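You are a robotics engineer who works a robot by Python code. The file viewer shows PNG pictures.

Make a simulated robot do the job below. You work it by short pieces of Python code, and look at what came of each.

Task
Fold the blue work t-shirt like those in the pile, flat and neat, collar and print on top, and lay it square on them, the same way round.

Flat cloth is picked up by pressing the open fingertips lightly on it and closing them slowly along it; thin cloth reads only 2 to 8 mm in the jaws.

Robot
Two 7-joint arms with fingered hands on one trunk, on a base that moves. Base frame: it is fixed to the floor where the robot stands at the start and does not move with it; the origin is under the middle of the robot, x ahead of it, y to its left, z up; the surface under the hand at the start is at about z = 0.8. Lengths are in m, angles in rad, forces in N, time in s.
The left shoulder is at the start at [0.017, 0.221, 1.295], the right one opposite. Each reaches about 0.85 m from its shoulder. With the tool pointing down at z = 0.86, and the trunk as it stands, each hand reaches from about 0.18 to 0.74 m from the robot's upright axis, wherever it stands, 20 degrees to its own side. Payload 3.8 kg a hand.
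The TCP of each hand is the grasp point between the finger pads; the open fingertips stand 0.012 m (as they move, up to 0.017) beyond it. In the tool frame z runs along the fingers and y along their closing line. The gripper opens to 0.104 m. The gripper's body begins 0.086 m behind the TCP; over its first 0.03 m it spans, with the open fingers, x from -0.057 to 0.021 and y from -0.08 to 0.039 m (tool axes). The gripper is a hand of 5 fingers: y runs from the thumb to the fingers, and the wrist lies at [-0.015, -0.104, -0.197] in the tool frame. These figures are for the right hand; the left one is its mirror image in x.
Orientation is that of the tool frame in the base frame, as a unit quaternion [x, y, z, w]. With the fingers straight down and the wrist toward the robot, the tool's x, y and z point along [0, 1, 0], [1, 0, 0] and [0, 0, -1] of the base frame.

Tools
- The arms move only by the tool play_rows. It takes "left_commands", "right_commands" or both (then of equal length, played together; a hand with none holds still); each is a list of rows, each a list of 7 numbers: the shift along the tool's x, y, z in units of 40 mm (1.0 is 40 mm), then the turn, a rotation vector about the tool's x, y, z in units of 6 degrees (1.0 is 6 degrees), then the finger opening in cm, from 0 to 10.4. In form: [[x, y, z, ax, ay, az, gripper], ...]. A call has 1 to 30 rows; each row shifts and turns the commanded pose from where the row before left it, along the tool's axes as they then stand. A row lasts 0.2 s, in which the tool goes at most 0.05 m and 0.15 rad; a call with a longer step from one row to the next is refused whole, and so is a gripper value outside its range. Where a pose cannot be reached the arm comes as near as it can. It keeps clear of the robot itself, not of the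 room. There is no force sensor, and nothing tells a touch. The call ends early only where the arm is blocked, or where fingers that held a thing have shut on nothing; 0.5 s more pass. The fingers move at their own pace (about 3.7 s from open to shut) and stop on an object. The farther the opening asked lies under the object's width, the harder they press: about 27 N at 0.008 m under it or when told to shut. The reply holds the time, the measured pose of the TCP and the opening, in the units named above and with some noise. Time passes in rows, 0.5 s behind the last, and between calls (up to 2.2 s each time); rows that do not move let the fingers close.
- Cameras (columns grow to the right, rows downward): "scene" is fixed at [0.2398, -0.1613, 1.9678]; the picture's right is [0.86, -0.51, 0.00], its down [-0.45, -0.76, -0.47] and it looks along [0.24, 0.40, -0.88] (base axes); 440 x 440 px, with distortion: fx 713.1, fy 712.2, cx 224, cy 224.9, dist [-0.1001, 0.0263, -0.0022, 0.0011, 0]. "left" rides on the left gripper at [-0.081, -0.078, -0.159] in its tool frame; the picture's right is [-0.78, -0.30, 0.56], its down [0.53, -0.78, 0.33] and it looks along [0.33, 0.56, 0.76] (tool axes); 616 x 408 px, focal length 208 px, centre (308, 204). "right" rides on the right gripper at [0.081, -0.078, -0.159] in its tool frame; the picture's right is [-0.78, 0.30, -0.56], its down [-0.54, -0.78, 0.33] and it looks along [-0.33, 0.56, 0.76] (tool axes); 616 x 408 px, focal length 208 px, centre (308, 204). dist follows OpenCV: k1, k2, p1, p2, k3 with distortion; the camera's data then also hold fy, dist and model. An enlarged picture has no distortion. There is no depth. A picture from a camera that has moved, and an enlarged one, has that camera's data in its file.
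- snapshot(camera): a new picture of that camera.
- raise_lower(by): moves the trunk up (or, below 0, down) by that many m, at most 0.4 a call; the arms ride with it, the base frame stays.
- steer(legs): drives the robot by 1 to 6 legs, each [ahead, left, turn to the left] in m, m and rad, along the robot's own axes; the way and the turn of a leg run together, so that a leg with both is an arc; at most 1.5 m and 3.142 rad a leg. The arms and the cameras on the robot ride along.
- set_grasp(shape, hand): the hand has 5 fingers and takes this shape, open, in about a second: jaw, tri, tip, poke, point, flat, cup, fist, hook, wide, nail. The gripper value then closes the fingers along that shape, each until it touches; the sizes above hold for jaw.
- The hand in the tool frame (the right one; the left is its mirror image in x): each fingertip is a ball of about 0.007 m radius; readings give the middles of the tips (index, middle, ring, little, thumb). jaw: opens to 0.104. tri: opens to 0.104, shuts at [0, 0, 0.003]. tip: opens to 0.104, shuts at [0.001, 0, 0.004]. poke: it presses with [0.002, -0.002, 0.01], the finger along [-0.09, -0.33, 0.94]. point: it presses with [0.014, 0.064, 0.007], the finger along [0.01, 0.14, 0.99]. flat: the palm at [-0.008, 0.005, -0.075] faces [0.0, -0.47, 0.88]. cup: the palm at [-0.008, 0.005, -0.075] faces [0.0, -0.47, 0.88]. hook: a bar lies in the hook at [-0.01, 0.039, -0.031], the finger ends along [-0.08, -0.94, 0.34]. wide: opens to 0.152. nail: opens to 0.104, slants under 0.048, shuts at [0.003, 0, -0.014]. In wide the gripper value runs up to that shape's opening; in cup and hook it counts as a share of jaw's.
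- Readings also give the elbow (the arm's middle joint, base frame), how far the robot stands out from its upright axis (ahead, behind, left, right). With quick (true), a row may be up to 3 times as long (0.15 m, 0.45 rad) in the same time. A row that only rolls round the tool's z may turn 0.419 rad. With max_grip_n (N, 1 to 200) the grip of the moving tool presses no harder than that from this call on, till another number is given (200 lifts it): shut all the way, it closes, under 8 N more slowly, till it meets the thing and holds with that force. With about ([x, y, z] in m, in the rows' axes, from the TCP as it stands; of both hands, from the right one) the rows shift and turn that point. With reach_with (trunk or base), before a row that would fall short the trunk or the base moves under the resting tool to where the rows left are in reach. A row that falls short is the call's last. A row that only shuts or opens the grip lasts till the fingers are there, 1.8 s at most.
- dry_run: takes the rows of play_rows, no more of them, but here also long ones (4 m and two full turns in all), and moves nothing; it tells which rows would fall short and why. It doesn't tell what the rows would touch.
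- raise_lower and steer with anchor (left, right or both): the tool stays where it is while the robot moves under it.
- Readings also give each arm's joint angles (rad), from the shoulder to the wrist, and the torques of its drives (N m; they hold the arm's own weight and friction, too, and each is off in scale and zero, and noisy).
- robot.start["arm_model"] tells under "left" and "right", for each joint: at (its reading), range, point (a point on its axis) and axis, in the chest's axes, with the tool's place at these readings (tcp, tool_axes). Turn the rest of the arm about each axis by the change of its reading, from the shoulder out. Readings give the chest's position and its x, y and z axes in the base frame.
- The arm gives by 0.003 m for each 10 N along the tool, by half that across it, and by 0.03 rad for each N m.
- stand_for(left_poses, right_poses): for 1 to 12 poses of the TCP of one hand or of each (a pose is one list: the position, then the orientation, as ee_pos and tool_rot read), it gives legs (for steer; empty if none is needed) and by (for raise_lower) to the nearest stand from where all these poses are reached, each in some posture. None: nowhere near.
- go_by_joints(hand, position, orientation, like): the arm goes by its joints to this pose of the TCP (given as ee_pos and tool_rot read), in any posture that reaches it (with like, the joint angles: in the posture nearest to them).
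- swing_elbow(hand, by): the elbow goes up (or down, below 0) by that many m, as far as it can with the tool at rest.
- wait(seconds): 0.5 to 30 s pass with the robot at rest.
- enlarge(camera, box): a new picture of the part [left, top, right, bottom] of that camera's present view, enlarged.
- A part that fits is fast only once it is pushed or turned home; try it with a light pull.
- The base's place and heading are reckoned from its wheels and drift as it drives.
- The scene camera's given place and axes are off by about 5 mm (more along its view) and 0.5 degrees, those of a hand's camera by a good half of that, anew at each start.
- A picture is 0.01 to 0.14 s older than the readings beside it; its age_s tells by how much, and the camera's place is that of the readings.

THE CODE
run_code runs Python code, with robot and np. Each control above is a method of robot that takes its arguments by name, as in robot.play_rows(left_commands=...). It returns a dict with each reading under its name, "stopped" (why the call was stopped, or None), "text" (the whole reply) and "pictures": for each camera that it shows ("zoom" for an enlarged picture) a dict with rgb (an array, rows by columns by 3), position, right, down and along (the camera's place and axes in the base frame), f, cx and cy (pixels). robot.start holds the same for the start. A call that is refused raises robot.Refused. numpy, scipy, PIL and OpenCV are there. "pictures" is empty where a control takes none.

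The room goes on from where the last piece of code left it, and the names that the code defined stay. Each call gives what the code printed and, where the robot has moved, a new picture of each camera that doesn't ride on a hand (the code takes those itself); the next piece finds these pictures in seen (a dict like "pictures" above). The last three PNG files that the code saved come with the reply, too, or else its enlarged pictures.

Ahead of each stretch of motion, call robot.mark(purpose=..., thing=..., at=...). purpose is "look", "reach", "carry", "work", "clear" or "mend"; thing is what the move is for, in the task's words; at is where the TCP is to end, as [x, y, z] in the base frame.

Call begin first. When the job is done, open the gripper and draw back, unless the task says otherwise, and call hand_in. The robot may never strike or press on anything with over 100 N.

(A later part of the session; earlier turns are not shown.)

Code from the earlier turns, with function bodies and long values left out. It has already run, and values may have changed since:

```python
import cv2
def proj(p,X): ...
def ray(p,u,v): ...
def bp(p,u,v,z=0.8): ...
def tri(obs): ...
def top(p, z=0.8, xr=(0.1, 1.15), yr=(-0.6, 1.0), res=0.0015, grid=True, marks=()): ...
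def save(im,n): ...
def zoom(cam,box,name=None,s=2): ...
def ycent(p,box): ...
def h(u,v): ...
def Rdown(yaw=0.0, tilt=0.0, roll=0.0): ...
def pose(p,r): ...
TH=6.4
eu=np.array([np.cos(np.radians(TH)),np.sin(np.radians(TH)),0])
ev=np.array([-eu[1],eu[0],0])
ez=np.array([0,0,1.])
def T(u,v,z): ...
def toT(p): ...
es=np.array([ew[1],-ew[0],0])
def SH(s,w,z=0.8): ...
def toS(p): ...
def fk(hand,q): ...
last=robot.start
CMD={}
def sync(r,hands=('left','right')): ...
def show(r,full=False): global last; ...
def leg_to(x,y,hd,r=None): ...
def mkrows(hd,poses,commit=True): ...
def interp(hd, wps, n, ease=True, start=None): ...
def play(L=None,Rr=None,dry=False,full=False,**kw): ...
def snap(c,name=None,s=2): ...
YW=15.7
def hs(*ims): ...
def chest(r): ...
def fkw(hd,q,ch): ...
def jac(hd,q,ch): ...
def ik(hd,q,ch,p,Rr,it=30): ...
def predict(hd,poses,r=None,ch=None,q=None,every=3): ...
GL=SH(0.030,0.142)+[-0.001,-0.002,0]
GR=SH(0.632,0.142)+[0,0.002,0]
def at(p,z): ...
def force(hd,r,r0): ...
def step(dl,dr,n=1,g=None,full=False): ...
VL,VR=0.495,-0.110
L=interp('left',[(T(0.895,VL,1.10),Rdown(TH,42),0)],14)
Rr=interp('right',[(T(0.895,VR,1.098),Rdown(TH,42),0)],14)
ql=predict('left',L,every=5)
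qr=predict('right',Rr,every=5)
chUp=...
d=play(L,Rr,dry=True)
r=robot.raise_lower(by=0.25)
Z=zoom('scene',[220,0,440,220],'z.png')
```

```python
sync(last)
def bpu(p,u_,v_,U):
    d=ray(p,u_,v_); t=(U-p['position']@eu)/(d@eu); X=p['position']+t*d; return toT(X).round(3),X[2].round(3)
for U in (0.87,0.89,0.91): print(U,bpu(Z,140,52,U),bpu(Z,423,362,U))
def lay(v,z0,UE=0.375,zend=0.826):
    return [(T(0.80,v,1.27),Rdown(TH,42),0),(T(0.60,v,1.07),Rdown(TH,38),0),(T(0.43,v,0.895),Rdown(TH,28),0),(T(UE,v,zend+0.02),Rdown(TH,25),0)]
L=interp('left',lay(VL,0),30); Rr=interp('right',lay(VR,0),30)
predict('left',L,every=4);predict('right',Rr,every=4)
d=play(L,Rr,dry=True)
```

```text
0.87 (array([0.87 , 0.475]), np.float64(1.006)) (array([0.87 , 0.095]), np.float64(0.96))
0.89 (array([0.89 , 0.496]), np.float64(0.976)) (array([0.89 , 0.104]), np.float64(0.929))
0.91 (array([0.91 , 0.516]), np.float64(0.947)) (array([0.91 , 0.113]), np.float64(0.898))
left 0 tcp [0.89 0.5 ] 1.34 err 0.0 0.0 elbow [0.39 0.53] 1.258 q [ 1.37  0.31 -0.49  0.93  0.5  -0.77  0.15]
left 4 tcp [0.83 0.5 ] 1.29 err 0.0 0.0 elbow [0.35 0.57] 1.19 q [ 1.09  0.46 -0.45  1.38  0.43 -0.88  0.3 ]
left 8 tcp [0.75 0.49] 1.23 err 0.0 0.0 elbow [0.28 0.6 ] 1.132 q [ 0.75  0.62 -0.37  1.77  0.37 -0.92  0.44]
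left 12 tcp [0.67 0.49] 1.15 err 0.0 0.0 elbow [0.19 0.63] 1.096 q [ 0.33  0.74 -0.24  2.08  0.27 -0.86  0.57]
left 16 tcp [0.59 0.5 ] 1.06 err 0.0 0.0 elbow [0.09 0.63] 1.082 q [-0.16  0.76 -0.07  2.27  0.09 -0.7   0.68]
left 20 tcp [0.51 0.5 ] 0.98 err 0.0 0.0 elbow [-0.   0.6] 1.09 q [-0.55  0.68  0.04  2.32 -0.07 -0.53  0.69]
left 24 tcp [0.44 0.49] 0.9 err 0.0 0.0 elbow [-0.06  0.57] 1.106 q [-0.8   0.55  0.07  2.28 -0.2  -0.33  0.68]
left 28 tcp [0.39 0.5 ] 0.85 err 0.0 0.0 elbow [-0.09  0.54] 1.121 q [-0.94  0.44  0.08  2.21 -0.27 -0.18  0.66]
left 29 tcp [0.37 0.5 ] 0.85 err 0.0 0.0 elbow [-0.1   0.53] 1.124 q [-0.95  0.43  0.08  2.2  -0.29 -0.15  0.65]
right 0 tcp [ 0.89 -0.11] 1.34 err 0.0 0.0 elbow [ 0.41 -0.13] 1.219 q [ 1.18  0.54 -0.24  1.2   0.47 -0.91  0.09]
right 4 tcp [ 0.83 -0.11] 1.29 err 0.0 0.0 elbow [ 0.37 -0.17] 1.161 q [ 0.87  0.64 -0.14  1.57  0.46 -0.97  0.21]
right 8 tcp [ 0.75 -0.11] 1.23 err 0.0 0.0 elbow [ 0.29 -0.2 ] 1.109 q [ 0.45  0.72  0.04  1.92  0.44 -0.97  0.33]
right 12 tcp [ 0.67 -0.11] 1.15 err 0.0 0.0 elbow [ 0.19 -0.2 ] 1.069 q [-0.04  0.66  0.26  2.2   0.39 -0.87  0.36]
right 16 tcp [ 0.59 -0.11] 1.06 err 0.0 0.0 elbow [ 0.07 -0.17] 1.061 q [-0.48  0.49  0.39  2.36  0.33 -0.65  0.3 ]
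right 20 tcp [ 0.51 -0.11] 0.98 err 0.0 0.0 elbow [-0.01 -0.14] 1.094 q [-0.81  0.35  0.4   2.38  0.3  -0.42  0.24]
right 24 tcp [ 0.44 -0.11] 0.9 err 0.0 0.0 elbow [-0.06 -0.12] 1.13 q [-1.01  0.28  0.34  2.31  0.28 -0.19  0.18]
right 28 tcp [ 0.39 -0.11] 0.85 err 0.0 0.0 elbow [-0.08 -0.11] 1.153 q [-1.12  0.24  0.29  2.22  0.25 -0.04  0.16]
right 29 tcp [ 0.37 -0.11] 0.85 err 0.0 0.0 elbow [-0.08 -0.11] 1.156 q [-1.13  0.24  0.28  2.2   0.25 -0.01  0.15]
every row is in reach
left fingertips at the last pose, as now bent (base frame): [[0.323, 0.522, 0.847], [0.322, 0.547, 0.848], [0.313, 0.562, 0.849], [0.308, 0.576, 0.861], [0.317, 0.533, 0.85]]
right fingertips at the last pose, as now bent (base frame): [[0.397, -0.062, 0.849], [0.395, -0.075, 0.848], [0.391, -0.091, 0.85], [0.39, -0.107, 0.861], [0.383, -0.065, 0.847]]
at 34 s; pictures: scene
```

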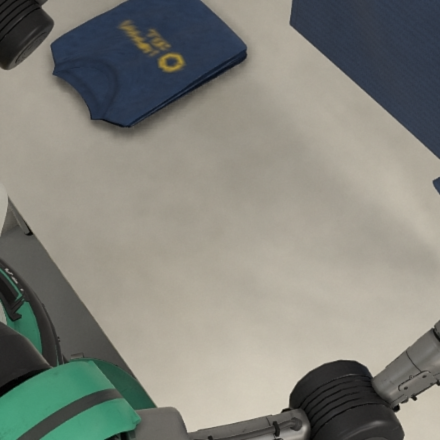

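```python
def lay(v):
    return [(T(0.83,v,1.295),Rdown(TH,41),0),(T(0.60,v,1.07),Rdown(TH,32),0),(T(0.43,v,0.90),Rdown(TH,22),0),(T(0.368,v,0.845),Rdown(TH,20),0)]
robot.mark(purpose='work',thing='blue work t-shirt',at=[float(x) for x in T(0.368,VR,0.845)])
L=interp('left',lay(VL),30); Rr=interp('right',lay(VR-0.001),30)
r=play(L,Rr,full=True)
L6=snap('left','l1.png'); R6=snap('right','r1.png')
save(top(robot.snapshot(camera='scene')['pictures']['scene'],z=0.803,xr=(0.2,1.1),yr=(-0.3,1.0),res=0.0012),'t1.png')
```

```text
t 40.7 stopped None base [0.098, 0.2211, 0.202] chest [0.0716, 0.2125, 1.2958] out [0.31, 0.39, 0.44, 0.4]
  left [0.3076 0.5331 0.8483] uv [0.365 0.495] err mm [-2.9  0.2  3.3] deg [ 0.   0.1 -0.1] w 0.0 elbow uv [-0.1   0.55] 1.1341
     q [-0.983, 0.51, 0.089, 2.258, -0.18, -0.283, 0.62] tau [-1.14, 3.37, 2.79, 6.74, -0.05, 0.53, 0.0] 
     tips [[-0.0146, 0.0045, 0.0039], [0.0105, 0.0072, 0.0038], [0.0272, 0.0015, -0.0004], [0.042, 0.0031, -0.0116], [-0.0017, 0.0016, -0.0002]]
  right [ 0.3767 -0.0661  0.8477] uv [ 0.367 -0.108] err mm [-1.4  3.2  2.7] deg [ 0.4 -0.3  0.1] w 0.0047 elbow uv [-0.08 -0.12] 1.1609
     q [-1.154, 0.248, 0.305, 2.253, 0.365, -0.129, 0.065] tau [-4.97, 2.33, 4.41, 5.88, -0.14, 0.9, 0.05] 
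     tips [[0.0008, 0.0132, 0.0032], [-0.0112, 0.0091, 0.0035], [-0.027, 0.005, -0.0001], [-0.0427, 0.0061, -0.0127], [0.0004, -0.001, -0.0006]]
at 41 s; pictures: scene, l1.png, r1.png, t1.png
```

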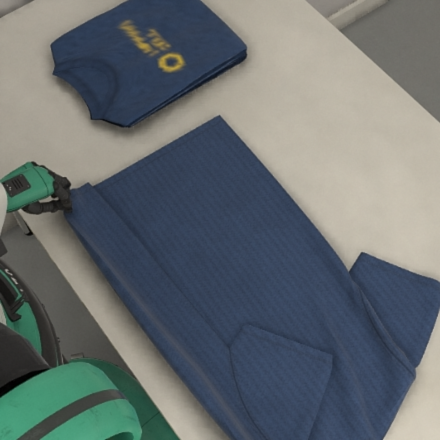

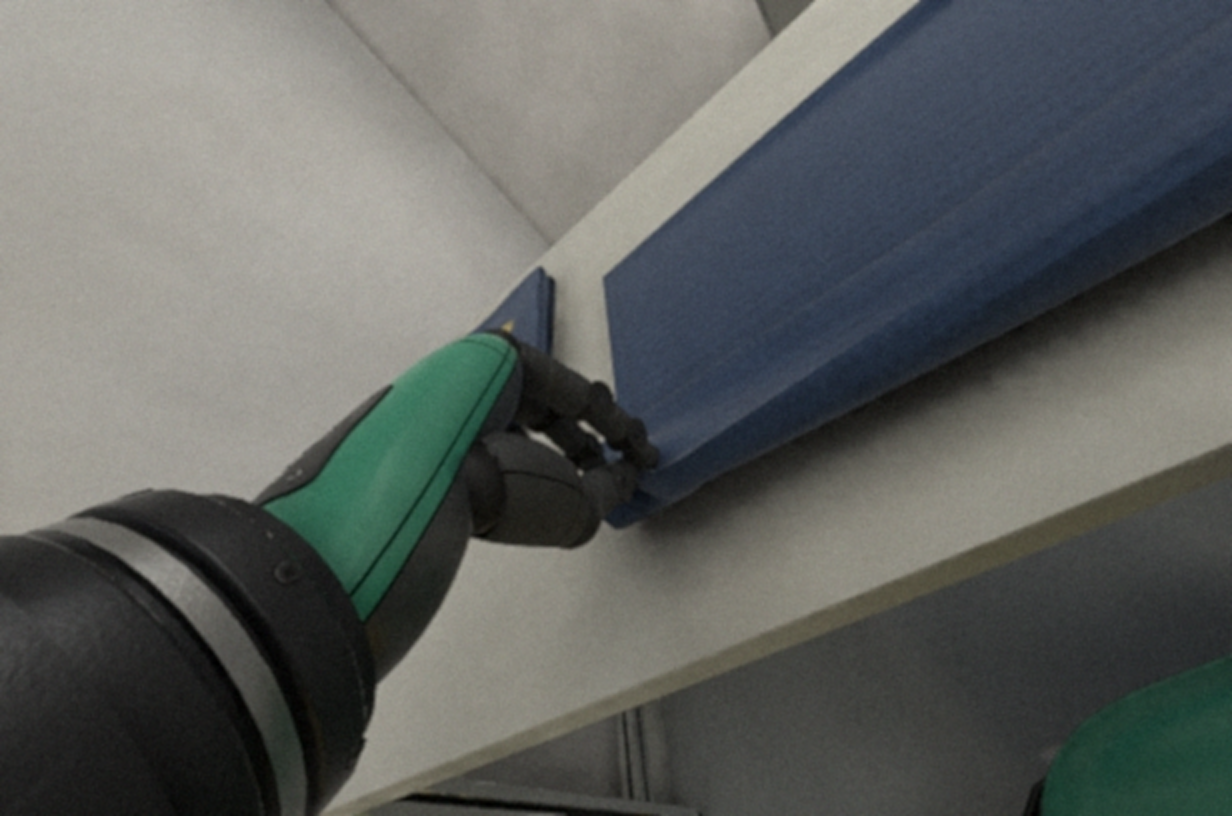

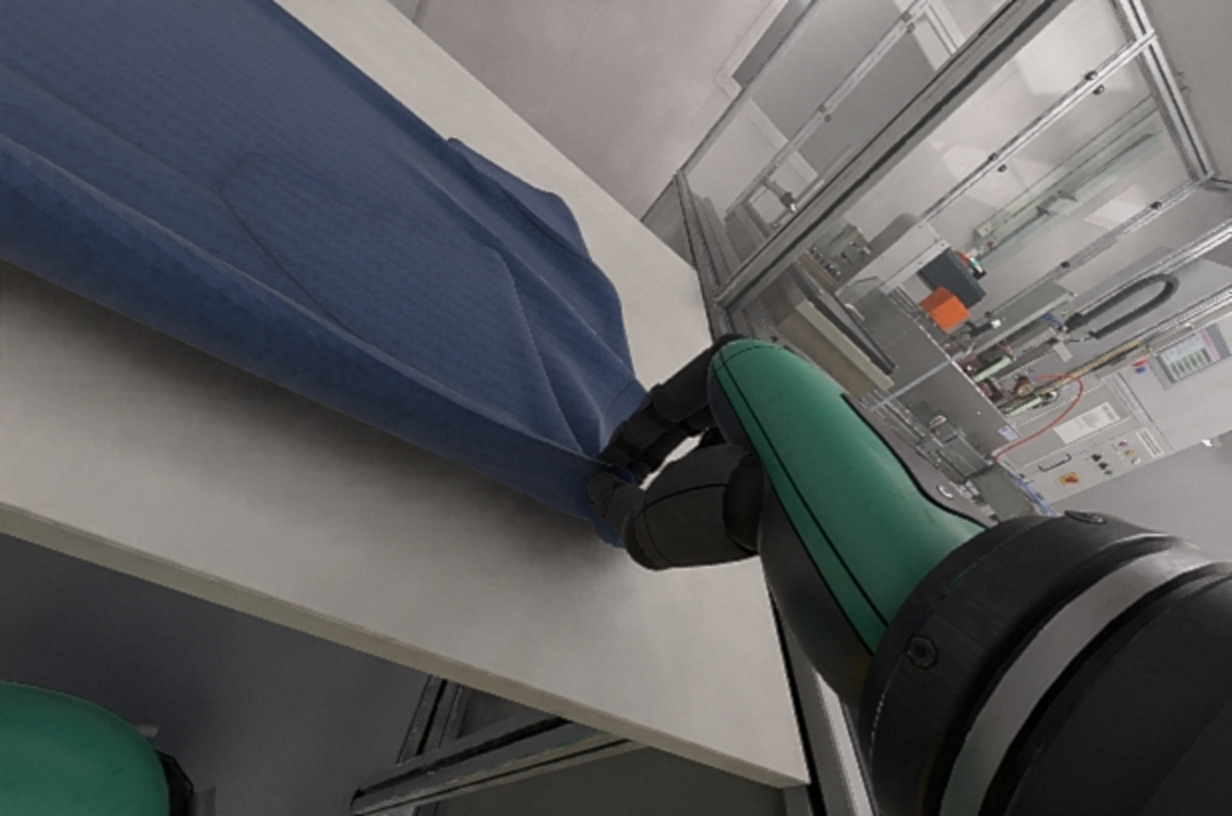

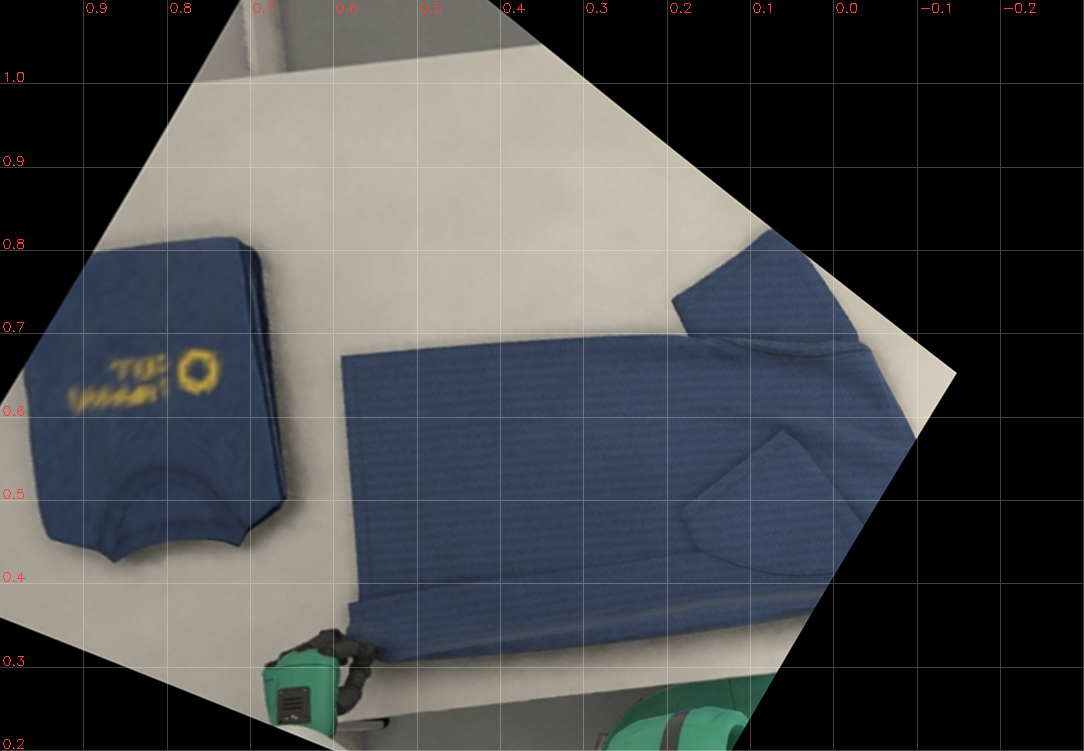

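```python
Z=zoom('scene',[280,240,440,440],'z.png'); Z2=zoom('right',[180,50,380,280],'z2.png'); Z3=zoom('scene',[40,140,160,260],'z3.png')
```

```text
at 41 s; pictures: z.png, z2.png, z3.png
```

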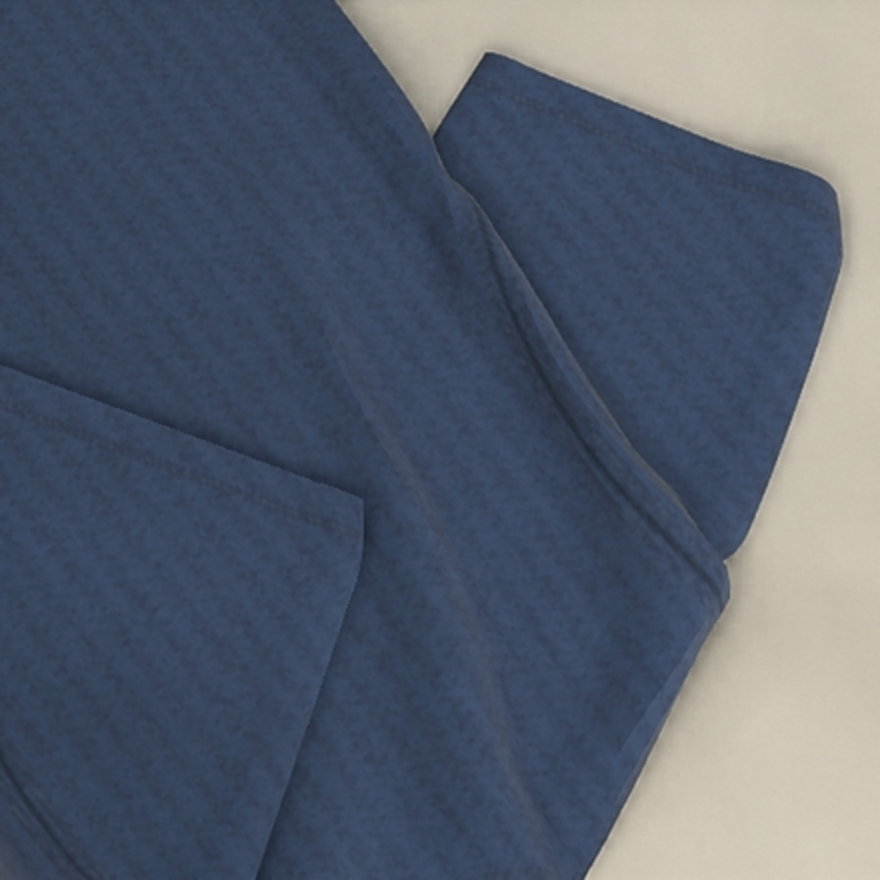

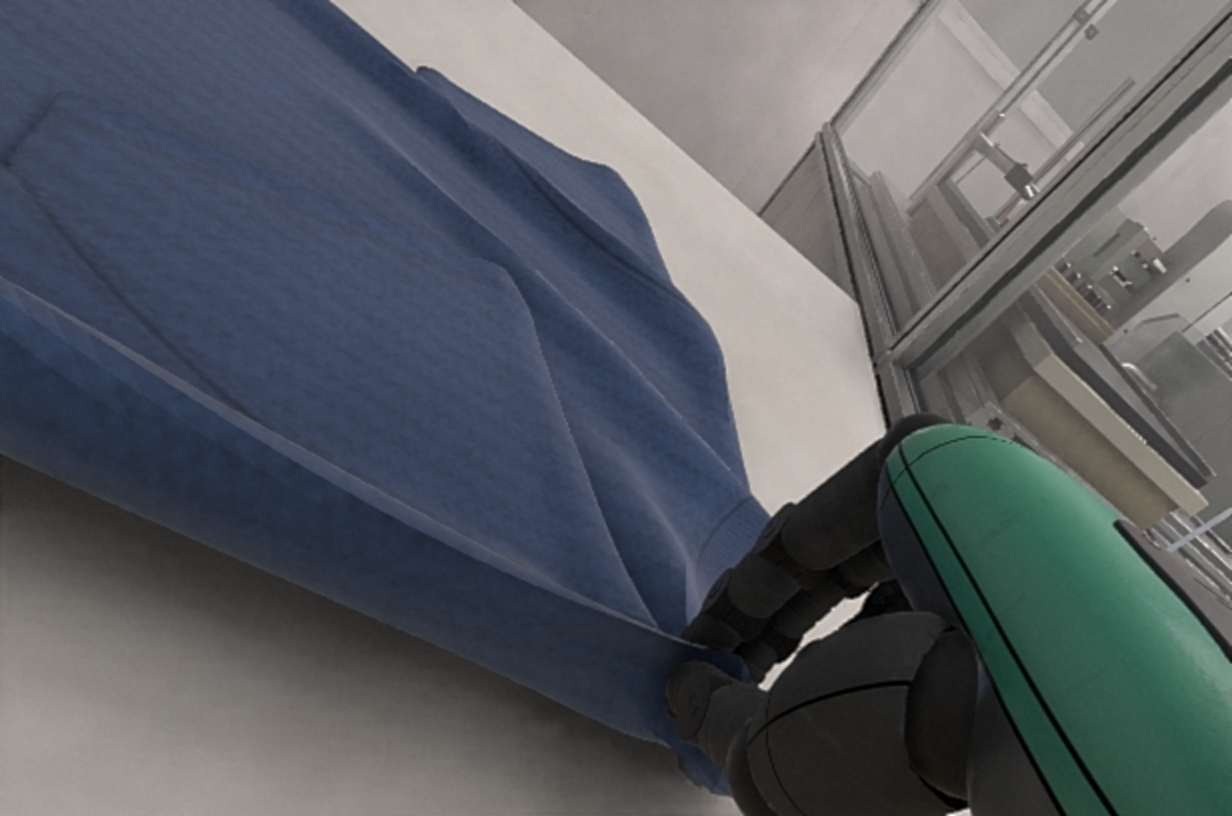

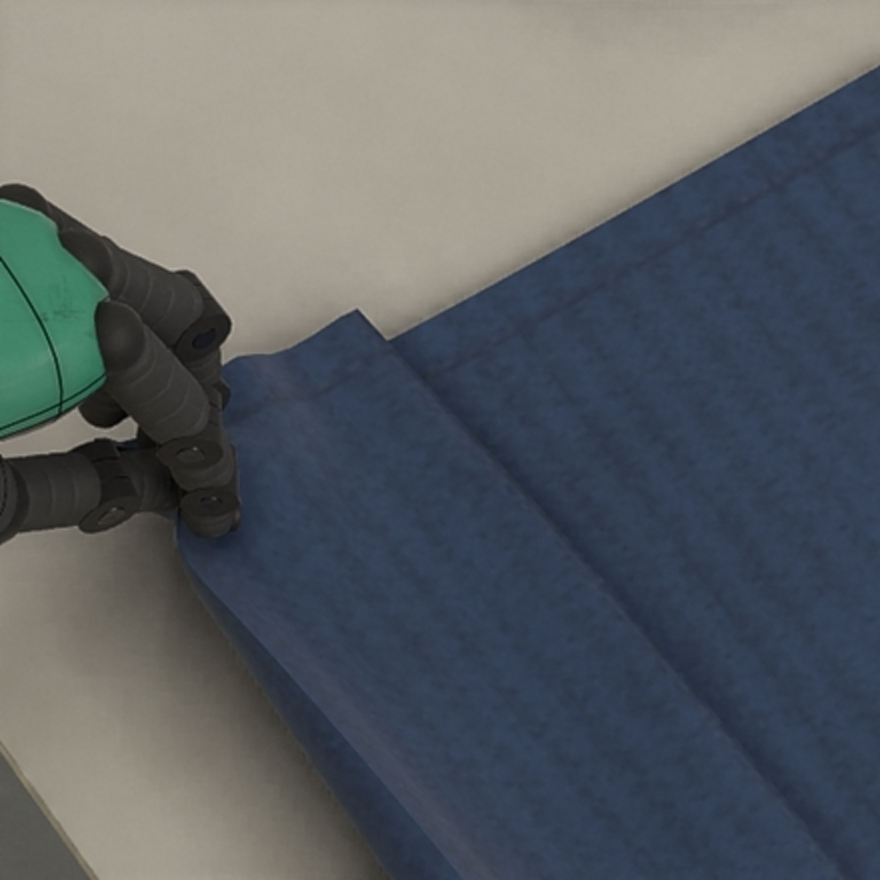

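```python
L=interp('left',[(T(0.347,VL,0.828),Rdown(TH,19),0),(T(0.342,VL,0.822),Rdown(TH,18),0)],5); Rr=interp('right',[(T(0.345,VR-0.001,0.828),Rdown(TH,17),0),(T(0.336,VR-0.001,0.820),Rdown(TH,15),0)],5)
d=play(L,Rr,dry=True)
if 'every row' in d['text']:
    r=play(L,Rr,full=True)
    robot.mark(purpose='clear',thing='blue work t-shirt',at=[float(x) for x in T(0.34,VR,0.90)])
    L=[(CMD['left'][0].copy(),CMD['left'][1],3.0)]; Rr=[(CMD['right'][0].copy(),CMD['right'][1],3.0)]
    L+=interp('left',[(T(0.338,VL+0.003,0.85),Rdown(TH,15),4.0),(T(0.35,VL+0.005,0.91),Rdown(TH,8),5.0)],6,start=L[0])
    Rr+=interp('right',[(T(0.334,VR-0.003,0.85),Rdown(TH,12),4.0),(T(0.35,VR-0.005,0.91),Rdown(TH,8),5.0)],6,start=Rr[0])
    r=play(L,Rr,full=True)
    L6=snap('left','l1.png'); R6=snap('right','r1.png')
    S6=snap('scene'); save(top(S6,z=0.803,xr=(0.2,1.1),yr=(-0.3,1.0),res=0.0012),'t1.png')
```

```text
every row is in reach
left fingertips at the last pose, as now bent (base frame): [[0.29, 0.517, 0.823], [0.289, 0.543, 0.824], [0.28, 0.558, 0.826], [0.277, 0.572, 0.838], [0.284, 0.529, 0.826]]
right fingertips at the last pose, as now bent (base frame): [[0.359, -0.068, 0.822], [0.356, -0.08, 0.821], [0.353, -0.096, 0.823], [0.354, -0.113, 0.835], [0.344, -0.07, 0.822]]
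t 42.5 stopped None base [0.098, 0.2211, 0.202] chest [0.0714, 0.2125, 1.2955] out [0.29, 0.39, 0.42, 0.4]
  left [0.2821 0.5307 0.8255] uv [0.339 0.496] err mm [-2.6  0.7  3.5] deg [ 0.3  0.1 -0. ] w 0.0 elbow uv [-0.11  0.54] 1.14
     q [-1.025, 0.469, 0.084, 2.217, -0.209, -0.23, 0.606] tau [-1.93, 2.21, 2.42, 6.57, -0.14, 0.48, -0.01] 
     tips [[-0.0146, 0.0045, 0.0039], [0.0105, 0.0072, 0.0038], [0.0272, 0.0015, -0.0004], [0.042, 0.0031, -0.0116], [-0.0017, 0.0016, -0.0002]]
  right [ 0.3449 -0.0696  0.8227] uv [ 0.335 -0.108] err mm [-1.4  3.3  2.7] deg [ 0.5 -0.1 -0.1] w 0.0047 elbow uv [-0.09 -0.09] 1.161
     q [-1.162, 0.148, 0.318, 2.224, 0.747, -0.197, -0.386] tau [-5.08, 1.35, 4.27, 6.04, -0.19, 0.73, 0.04] 
     tips [[0.0008, 0.0132, 0.0032], [-0.0112, 0.0091, 0.0035], [-0.027, 0.005, -0.0001], [-0.0427, 0.0061, -0.0127], [0.0004, -0.001, -0.0006]]
t 45.5 stopped None base [0.098, 0.2211, 0.202] chest [0.0714, 0.2124, 1.2959] out [0.32, 0.39, 0.51, 0.4]
  left [0.2857 0.5365 0.9024] uv [0.344 0.501] err mm [-6.4  0.6 -7.6] deg [ 0.4 -1.2 -0.2] w 0.0488 elbow uv [-0.09  0.61] 1.1891
     q [-1.155, 0.752, 0.278, 2.51, 0.063, -0.595, 0.672] tau [-0.46, 2.2, 3.11, 5.94, -0.27, 0.62, 0.06] 
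     tips [[-0.0057, 0.0321, 0.0047], [0.011, 0.0324, 0.0045], [0.0268, 0.0315, 0.0007], [0.0425, 0.0335, -0.0122], [-0.0001, -0.0338, 0.0027]]
  right [ 0.3554 -0.0734  0.9006] uv [ 0.345 -0.113] err mm [-5.2  1.9 -9.4] deg [ 0.7 -1.1 -0.1] w 0.0488 elbow uv [-0.1  -0.05] 1.154
     q [-1.133, -0.014, 0.511, 2.508, 0.733, -0.646, -0.36] tau [-4.83, 1.73, 3.34, 6.48, 0.06, 0.77, 0.02] 
     tips [[0.0058, 0.032, 0.0039], [-0.011, 0.0324, 0.0042], [-0.028, 0.0326, 0.0005], [-0.0435, 0.0333, -0.0114], [-0.0004, -0.033, 0.0034]]
at 46 s; pictures: scene, l1.png, r1.png, t1.png
```

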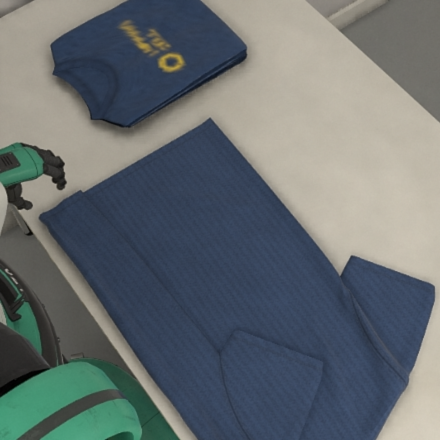

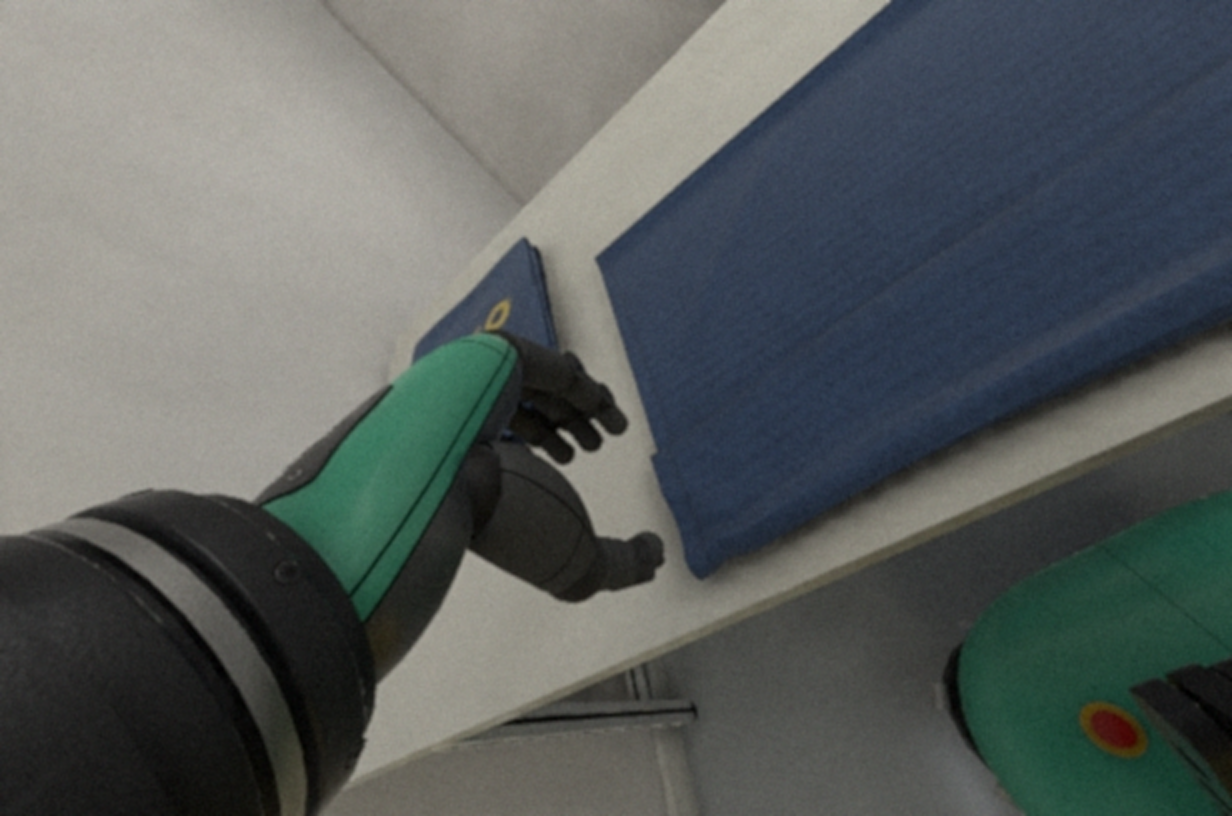

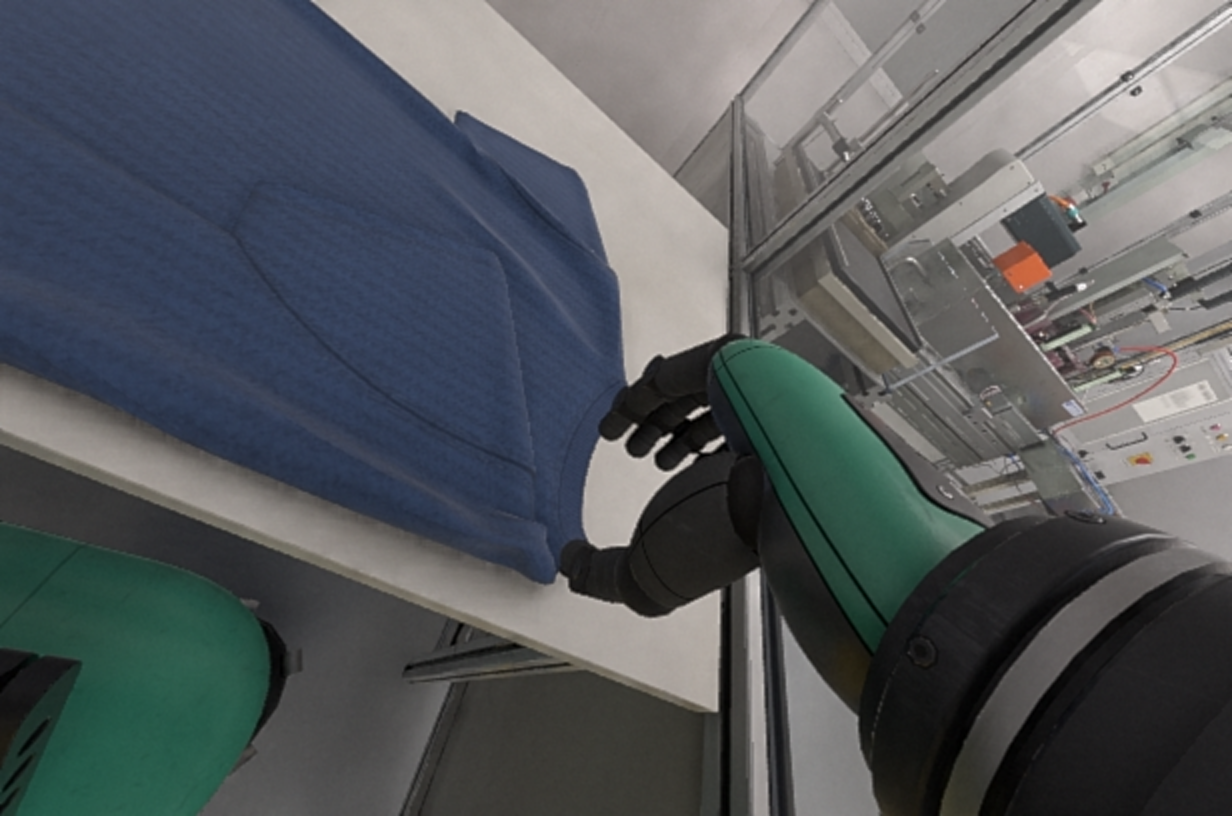

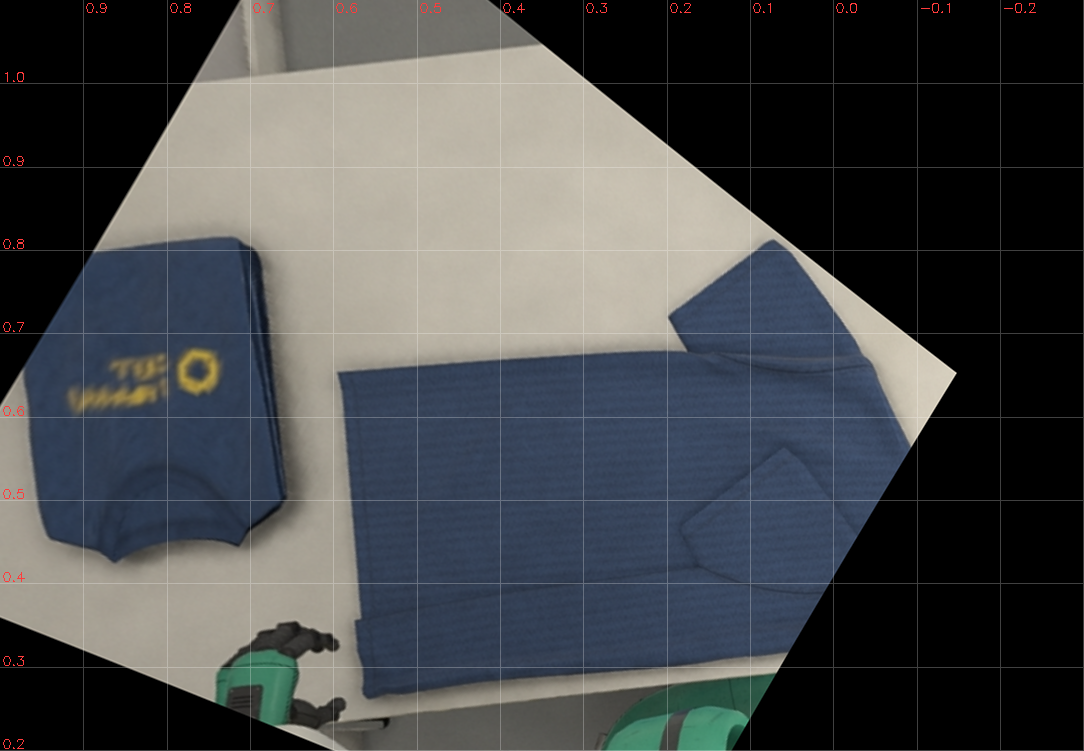

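```python
def topT(p,z=0.805,ur=(0.25,0.95),vr=(-0.3,0.65),res=0.0008,marks=(),gain=1.0,grid=0.05):
    nu=int(round((ur[1]-ur[0])/res)); nv=int(round((vr[1]-vr[0])/res))
    V,U=np.meshgrid(vr[1]-np.arange(nv)*res,ur[1]-np.arange(nu)*res)
    X=U[...,None]*eu+V[...,None]*ev+z*ez
    uv=proj(p,X).astype(np.float32)
    im=cv2.remap(np.ascontiguousarray(p['rgb']),uv[...,0],uv[...,1],cv2.INTER_CUBIC)
    if gain!=1: im=np.clip((im.astype(float)-20)*gain,0,255).astype(np.uint8)
    if grid:
        ov=im.copy(); lab=[]
        for x in np.arange(np.ceil(ur[0]/grid)*grid,ur[1],grid):
            r_=int(round((ur[1]-x)/res)); cv2.line(ov,(0,r_),(nv,r_),(255,255,255),1); lab.append((f'{x:.2f}',(2,r_-2)))
        for y in np.arange(np.ceil(vr[0]/grid)*grid,vr[1],grid):
            c=int(round((vr[1]-y)/res)); cv2.line(ov,(c,0),(c,nu),(255,255,255),1); lab.append((f'{y:.2f}',(c+2,12)))
        im=cv2.addWeighted(im,0.85,ov,0.15,0)
        for t,o in lab: cv2.putText(im,t,o,0,0.4,(255,40,40),1)
    for m in marks: cv2.circle(im,(int(round((vr[1]-m[1])/res)),int(round((ur[1]-m[0])/res))),3,(255,0,0),-1)
    return im
save(topT(S6,gain=2.0),'t1.png'); save(topT(R6,z=0.808,gain=2.0,vr=(-0.3,0.3)),'t2.png')
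Z=zoom('scene',[280,240,440,440]); save(np.clip((cv2.resize(Z['rgb'],None,fx=2,fy=2,interpolation=cv2.INTER_CUBIC)-20.)*2,0,255).astype(np.uint8),'z.png')
```

```text
at 46 s; pictures: t1.png, t2.png, z.png
```

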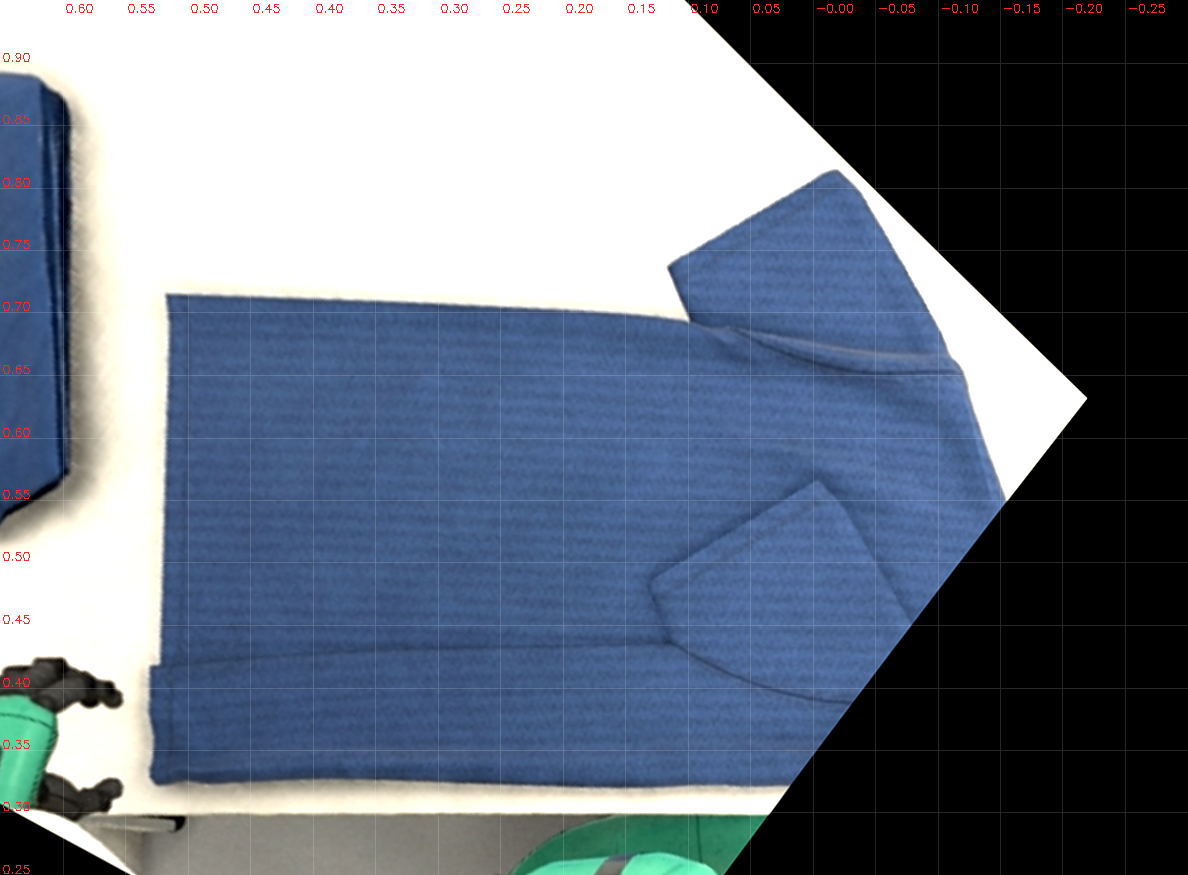

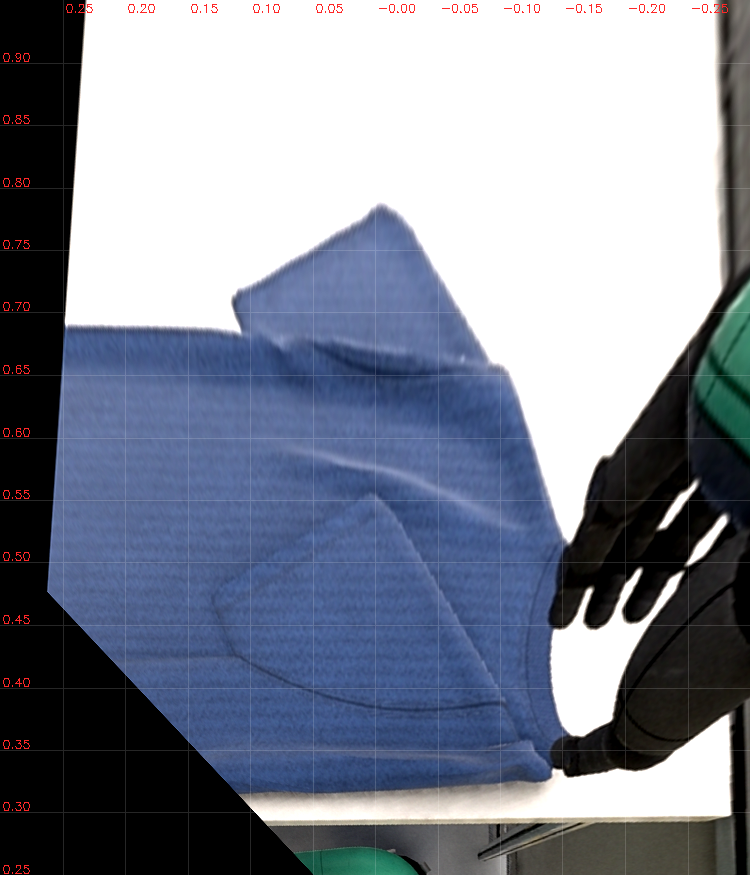

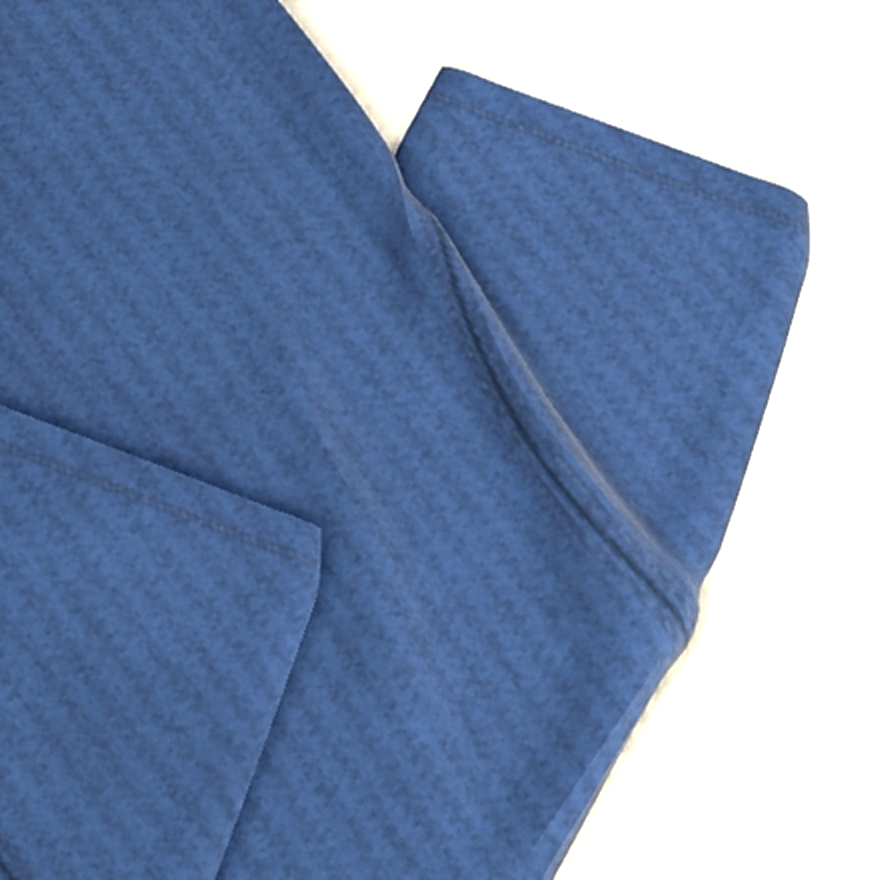

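```python
sync(last)
robot.mark(purpose='reach',thing='blue work t-shirt',at=[float(x) for x in T(0.778,-0.008,0.81)])
L=interp('left',[(T(0.52,0.495,0.905),Rdown(TH,2),4.0),(T(0.675,0.489,0.85),Rdown(TH),3.4)],14)
Rr=interp('right',[(T(0.58,-0.05,0.91),Rdown(TH,2),4.5),(T(0.77,-0.008,0.85),Rdown(TH),4.0)],14)
d=play(L,Rr,dry=True)
if 'every row' in d['text']:
    r=play(L,Rr,full=True)
    L7=snap('left'); R7=snap('right')
    save(hs(topT(L7,z=0.805,ur=(0.55,0.9),vr=(0.3,0.65),res=0.0006,gain=1.5,marks=[(0.714,0.517)]),topT(R7,z=0.801,ur=(0.55,0.9),vr=(-0.17,0.18),res=0.0006,gain=1.5,marks=[(0.814,-0.018),(0.736,0.116)])),'t1.png')
```

```text
every row is in reach
left fingertips at the last pose, as now bent (base frame): [[0.649, 0.56, 0.846], [0.647, 0.577, 0.846], [0.645, 0.593, 0.849], [0.645, 0.609, 0.862], [0.584, 0.558, 0.847]]
right fingertips at the last pose, as now bent (base frame): [[0.796, 0.088, 0.843], [0.798, 0.071, 0.843], [0.8, 0.054, 0.847], [0.804, 0.04, 0.859], [0.732, 0.075, 0.844]]
t 49.5 stopped None base [0.098, 0.2211, 0.202] chest [0.0715, 0.2124, 1.2963] out [0.7, 0.39, 0.42, 0.34]
  left [0.6163 0.5624 0.8496] uv [0.675 0.49 ] err mm [ 0.   1.2 -0.4] deg [-0.1  0.1  0.4] w 0.0344 elbow uv [0.25 0.56] 1.0731
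     q [0.508, 0.487, -0.534, 1.321, 0.459, -0.941, 0.297] tau [14.24, 4.02, 4.63, 6.23, -0.01, 0.7, -0.01] 
     tips [[-0.0063, 0.025, 0.0041], [0.0108, 0.0241, 0.004], [0.0273, 0.0252, 0.0011], [0.0426, 0.0271, -0.0124], [-0.0005, -0.0251, 0.0036]]
  right [0.7644 0.0785 0.8468] uv [ 0.768 -0.007] err mm [-1.7  0.6 -3.2] deg [-0.2  0.3  0.2] w 0.0409 elbow uv [ 0.34 -0.06] 1.07
     q [0.59, 0.222, -0.173, 1.037, 0.187, -0.944, 0.152] tau [16.31, 1.87, 2.77, 7.23, -0.22, 0.69, 0.04] 
     tips [[0.0067, 0.027, 0.0037], [-0.011, 0.0281, 0.0044], [-0.0267, 0.0284, 0.0002], [-0.0426, 0.0297, -0.0126], [-0.0002, -0.0282, 0.0031]]
at 50 s; pictures: scene, t1.png
```

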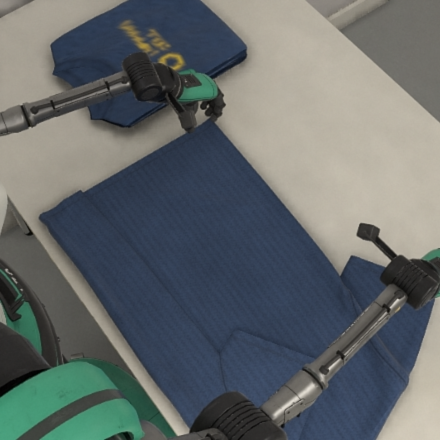

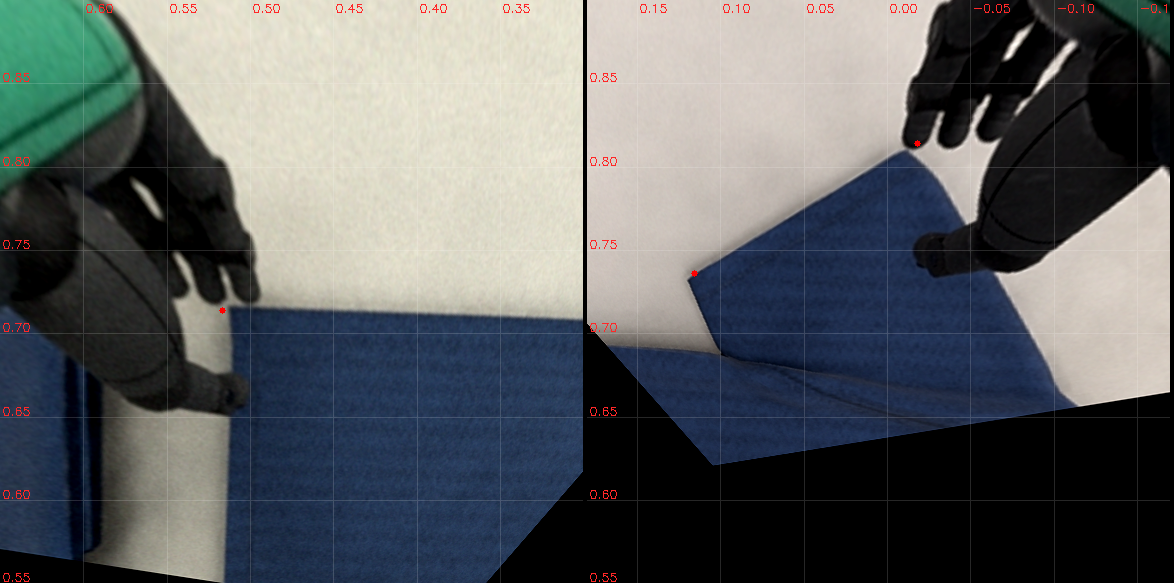

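```python
def touch(hands,maxn=6,thr=0.0028,stepz=0.0025):
    r0=last; e0={k:r0[k+'_ee_pos'][2]-CMD[k][0][2] for k in hands}; done={k:False for k in hands}
    for i in range(maxn):
        d={k:(np.array([0,0,0 if done[k] else -stepz]) if k in hands else None) for k in('left','right')}
        r=step(d['left'],d['right'])
        for k in hands:
            F=force(k,r,r0); e=r[k+'_ee_pos'][2]-CMD[k][0][2]-e0[k]; print('   ',k,'z',r[k+'_ee_pos'][2],'F',F.round(1),'ez',round(e*1000,1))
            if F[2]>5 or e>thr: done[k]=True
        if all(done.values()): break
    return done,r0
def close(hands,n=10):
    a={k:([(CMD[k][0].copy(),CMD[k][1],float(g)) for g in list(np.linspace(CMD[k][2],0,n+1)[1:])+[0]] if k in hands else None) for k in('left','right')}
    return play(a['left'],a['right'],full=True)
L=interp('left',[(T(0.684,0.485,0.816),Rdown(TH),3.4)],4); Rr=interp('right',[(T(0.771,-0.0045,0.815),Rdown(TH),4.0)],4)
r=play(L,Rr)
dn,r0=touch(['left','right'])
if all(dn.values()):
    r=close(['left','right'])
    L4=zoom('left',[240,160,400,320],'l1.png'); R4=zoom('right',[220,160,380,320],'r1.png')
```

```text
t 50.8 stopped None base [0.098, 0.2211, 0.202] chest [0.0718, 0.2124, 1.2961] out [0.7, 0.39, 0.4, 0.34]
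  left [0.6267 0.5593 0.8153] uv [0.685 0.486] err mm [ 1.   1.1 -0.7] deg [-0.2 -0.   0.2] w 0.0344 elbow uv [0.26 0.55] 1.0698
  right [0.7659 0.0815 0.8112] uv [ 0.77  -0.004] err mm [-0.8  0.  -3.8] deg [-0.1  0.2  0.3] w 0.0409 elbow uv [ 0.35 -0.06] 1.0761
t 51.3 stopped None base [0.098, 0.2211, 0.202] chest [0.0714, 0.2122, 1.2961] out [0.7, 0.39, 0.4, 0.34]
  left [0.6265 0.5595 0.8137] uv [0.685 0.486] err mm [0.8 1.3 0.2] deg [-0.2 -0.   0.4] w 0.0344 elbow uv [0.26 0.55] 1.07
  right [0.7658 0.0813 0.8093] uv [ 0.77  -0.005] err mm [-0.9 -0.2 -3.2] deg [-0.1  0.2  0.3] w 0.0409 elbow uv [ 0.35 -0.05] 1.0771
    left z 0.8137 F [-2.2 -0.2  2.7] ez 0.9
    right z 0.8093 F [-2.2 -1.1  0.9] ez 0.6
t 52.1 stopped None base [0.098, 0.2211, 0.202] chest [0.0707, 0.212, 1.2961] out [0.7, 0.39, 0.4, 0.34]
  left [0.6266 0.5597 0.8134] uv [0.685 0.486] err mm [0.9 1.5 2.4] deg [-0.2 -0.   0.4] w 0.0342 elbow uv [0.26 0.55] 1.0699
  right [0.7656 0.0814 0.8072] uv [ 0.77  -0.004] err mm [-1.1 -0.1 -2.8] deg [-0.1  0.2  0.3] w 0.0409 elbow uv [ 0.35 -0.05] 1.077
    left z 0.8134 F [-0.6 -0.1  5.1] ez 3.1
    right z 0.8072 F [ 1.5 -0.   0.3] ez 1.0
t 52.6 stopped None base [0.098, 0.2211, 0.202] chest [0.0704, 0.2121, 1.2961] out [0.7, 0.39, 0.4, 0.34]
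  left [0.6264 0.5597 0.8134] uv [0.685 0.486] err mm [0.7 1.5 2.4] deg [-0.2 -0.   0.4] w 0.0342 elbow uv [0.26 0.55] 1.0699
  right [0.7656 0.0816 0.8068] uv [ 0.77  -0.004] err mm [-1.1  0.1 -0.7] deg [-0.1  0.1  0.2] w 0.0407 elbow uv [ 0.35 -0.05] 1.0768
    left z 0.8134 F [-1.8 -0.6  6.3] ez 3.1
    right z 0.8068 F [-2.4 -0.4  6.2] ez 3.1
t 55.5 stopped None base [0.098, 0.2211, 0.202] chest [0.0702, 0.212, 1.296] out [0.68, 0.39, 0.4, 0.34]
  left [0.6263 0.559  0.8132] uv [0.685 0.486] err mm [0.6 0.8 2.2] deg [-0.2 -0.2  0.4] w 0.0046 elbow uv [0.26 0.55] 1.0702
     q [0.538, 0.419, -0.557, 1.155, 0.443, -0.827, 0.265] tau [12.45, 3.42, 2.79, 3.96, -0.26, 0.12, -0.1] 
     tips [[-0.0016, 0.011, 0.0037], [0.0108, 0.0079, 0.0037], [0.0265, 0.0041, 0.0012], [0.0433, 0.0073, -0.0122], [0.0, -0.003, -0.0005]]
  right [0.7651 0.0817 0.8063] uv [ 0.769 -0.004] err mm [-1.6  0.2 -1.2] deg [-0.   0.2  0.2] w 0.0063 elbow uv [ 0.35 -0.05] 1.0768
     q [0.632, 0.225, -0.257, 0.859, 0.222, -0.794, 0.182] tau [14.31, 2.65, 2.48, 5.22, -0.42, 0.26, -0.03] 
     tips [[0.004, 0.0117, 0.003], [-0.0116, 0.0067, 0.0021], [-0.0271, 0.0053, 0.0009], [-0.0431, 0.0076, -0.0124], [-0.0004, -0.0021, 0.0004]]
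at 56 s; pictures: scene, l1.png, r1.png
```

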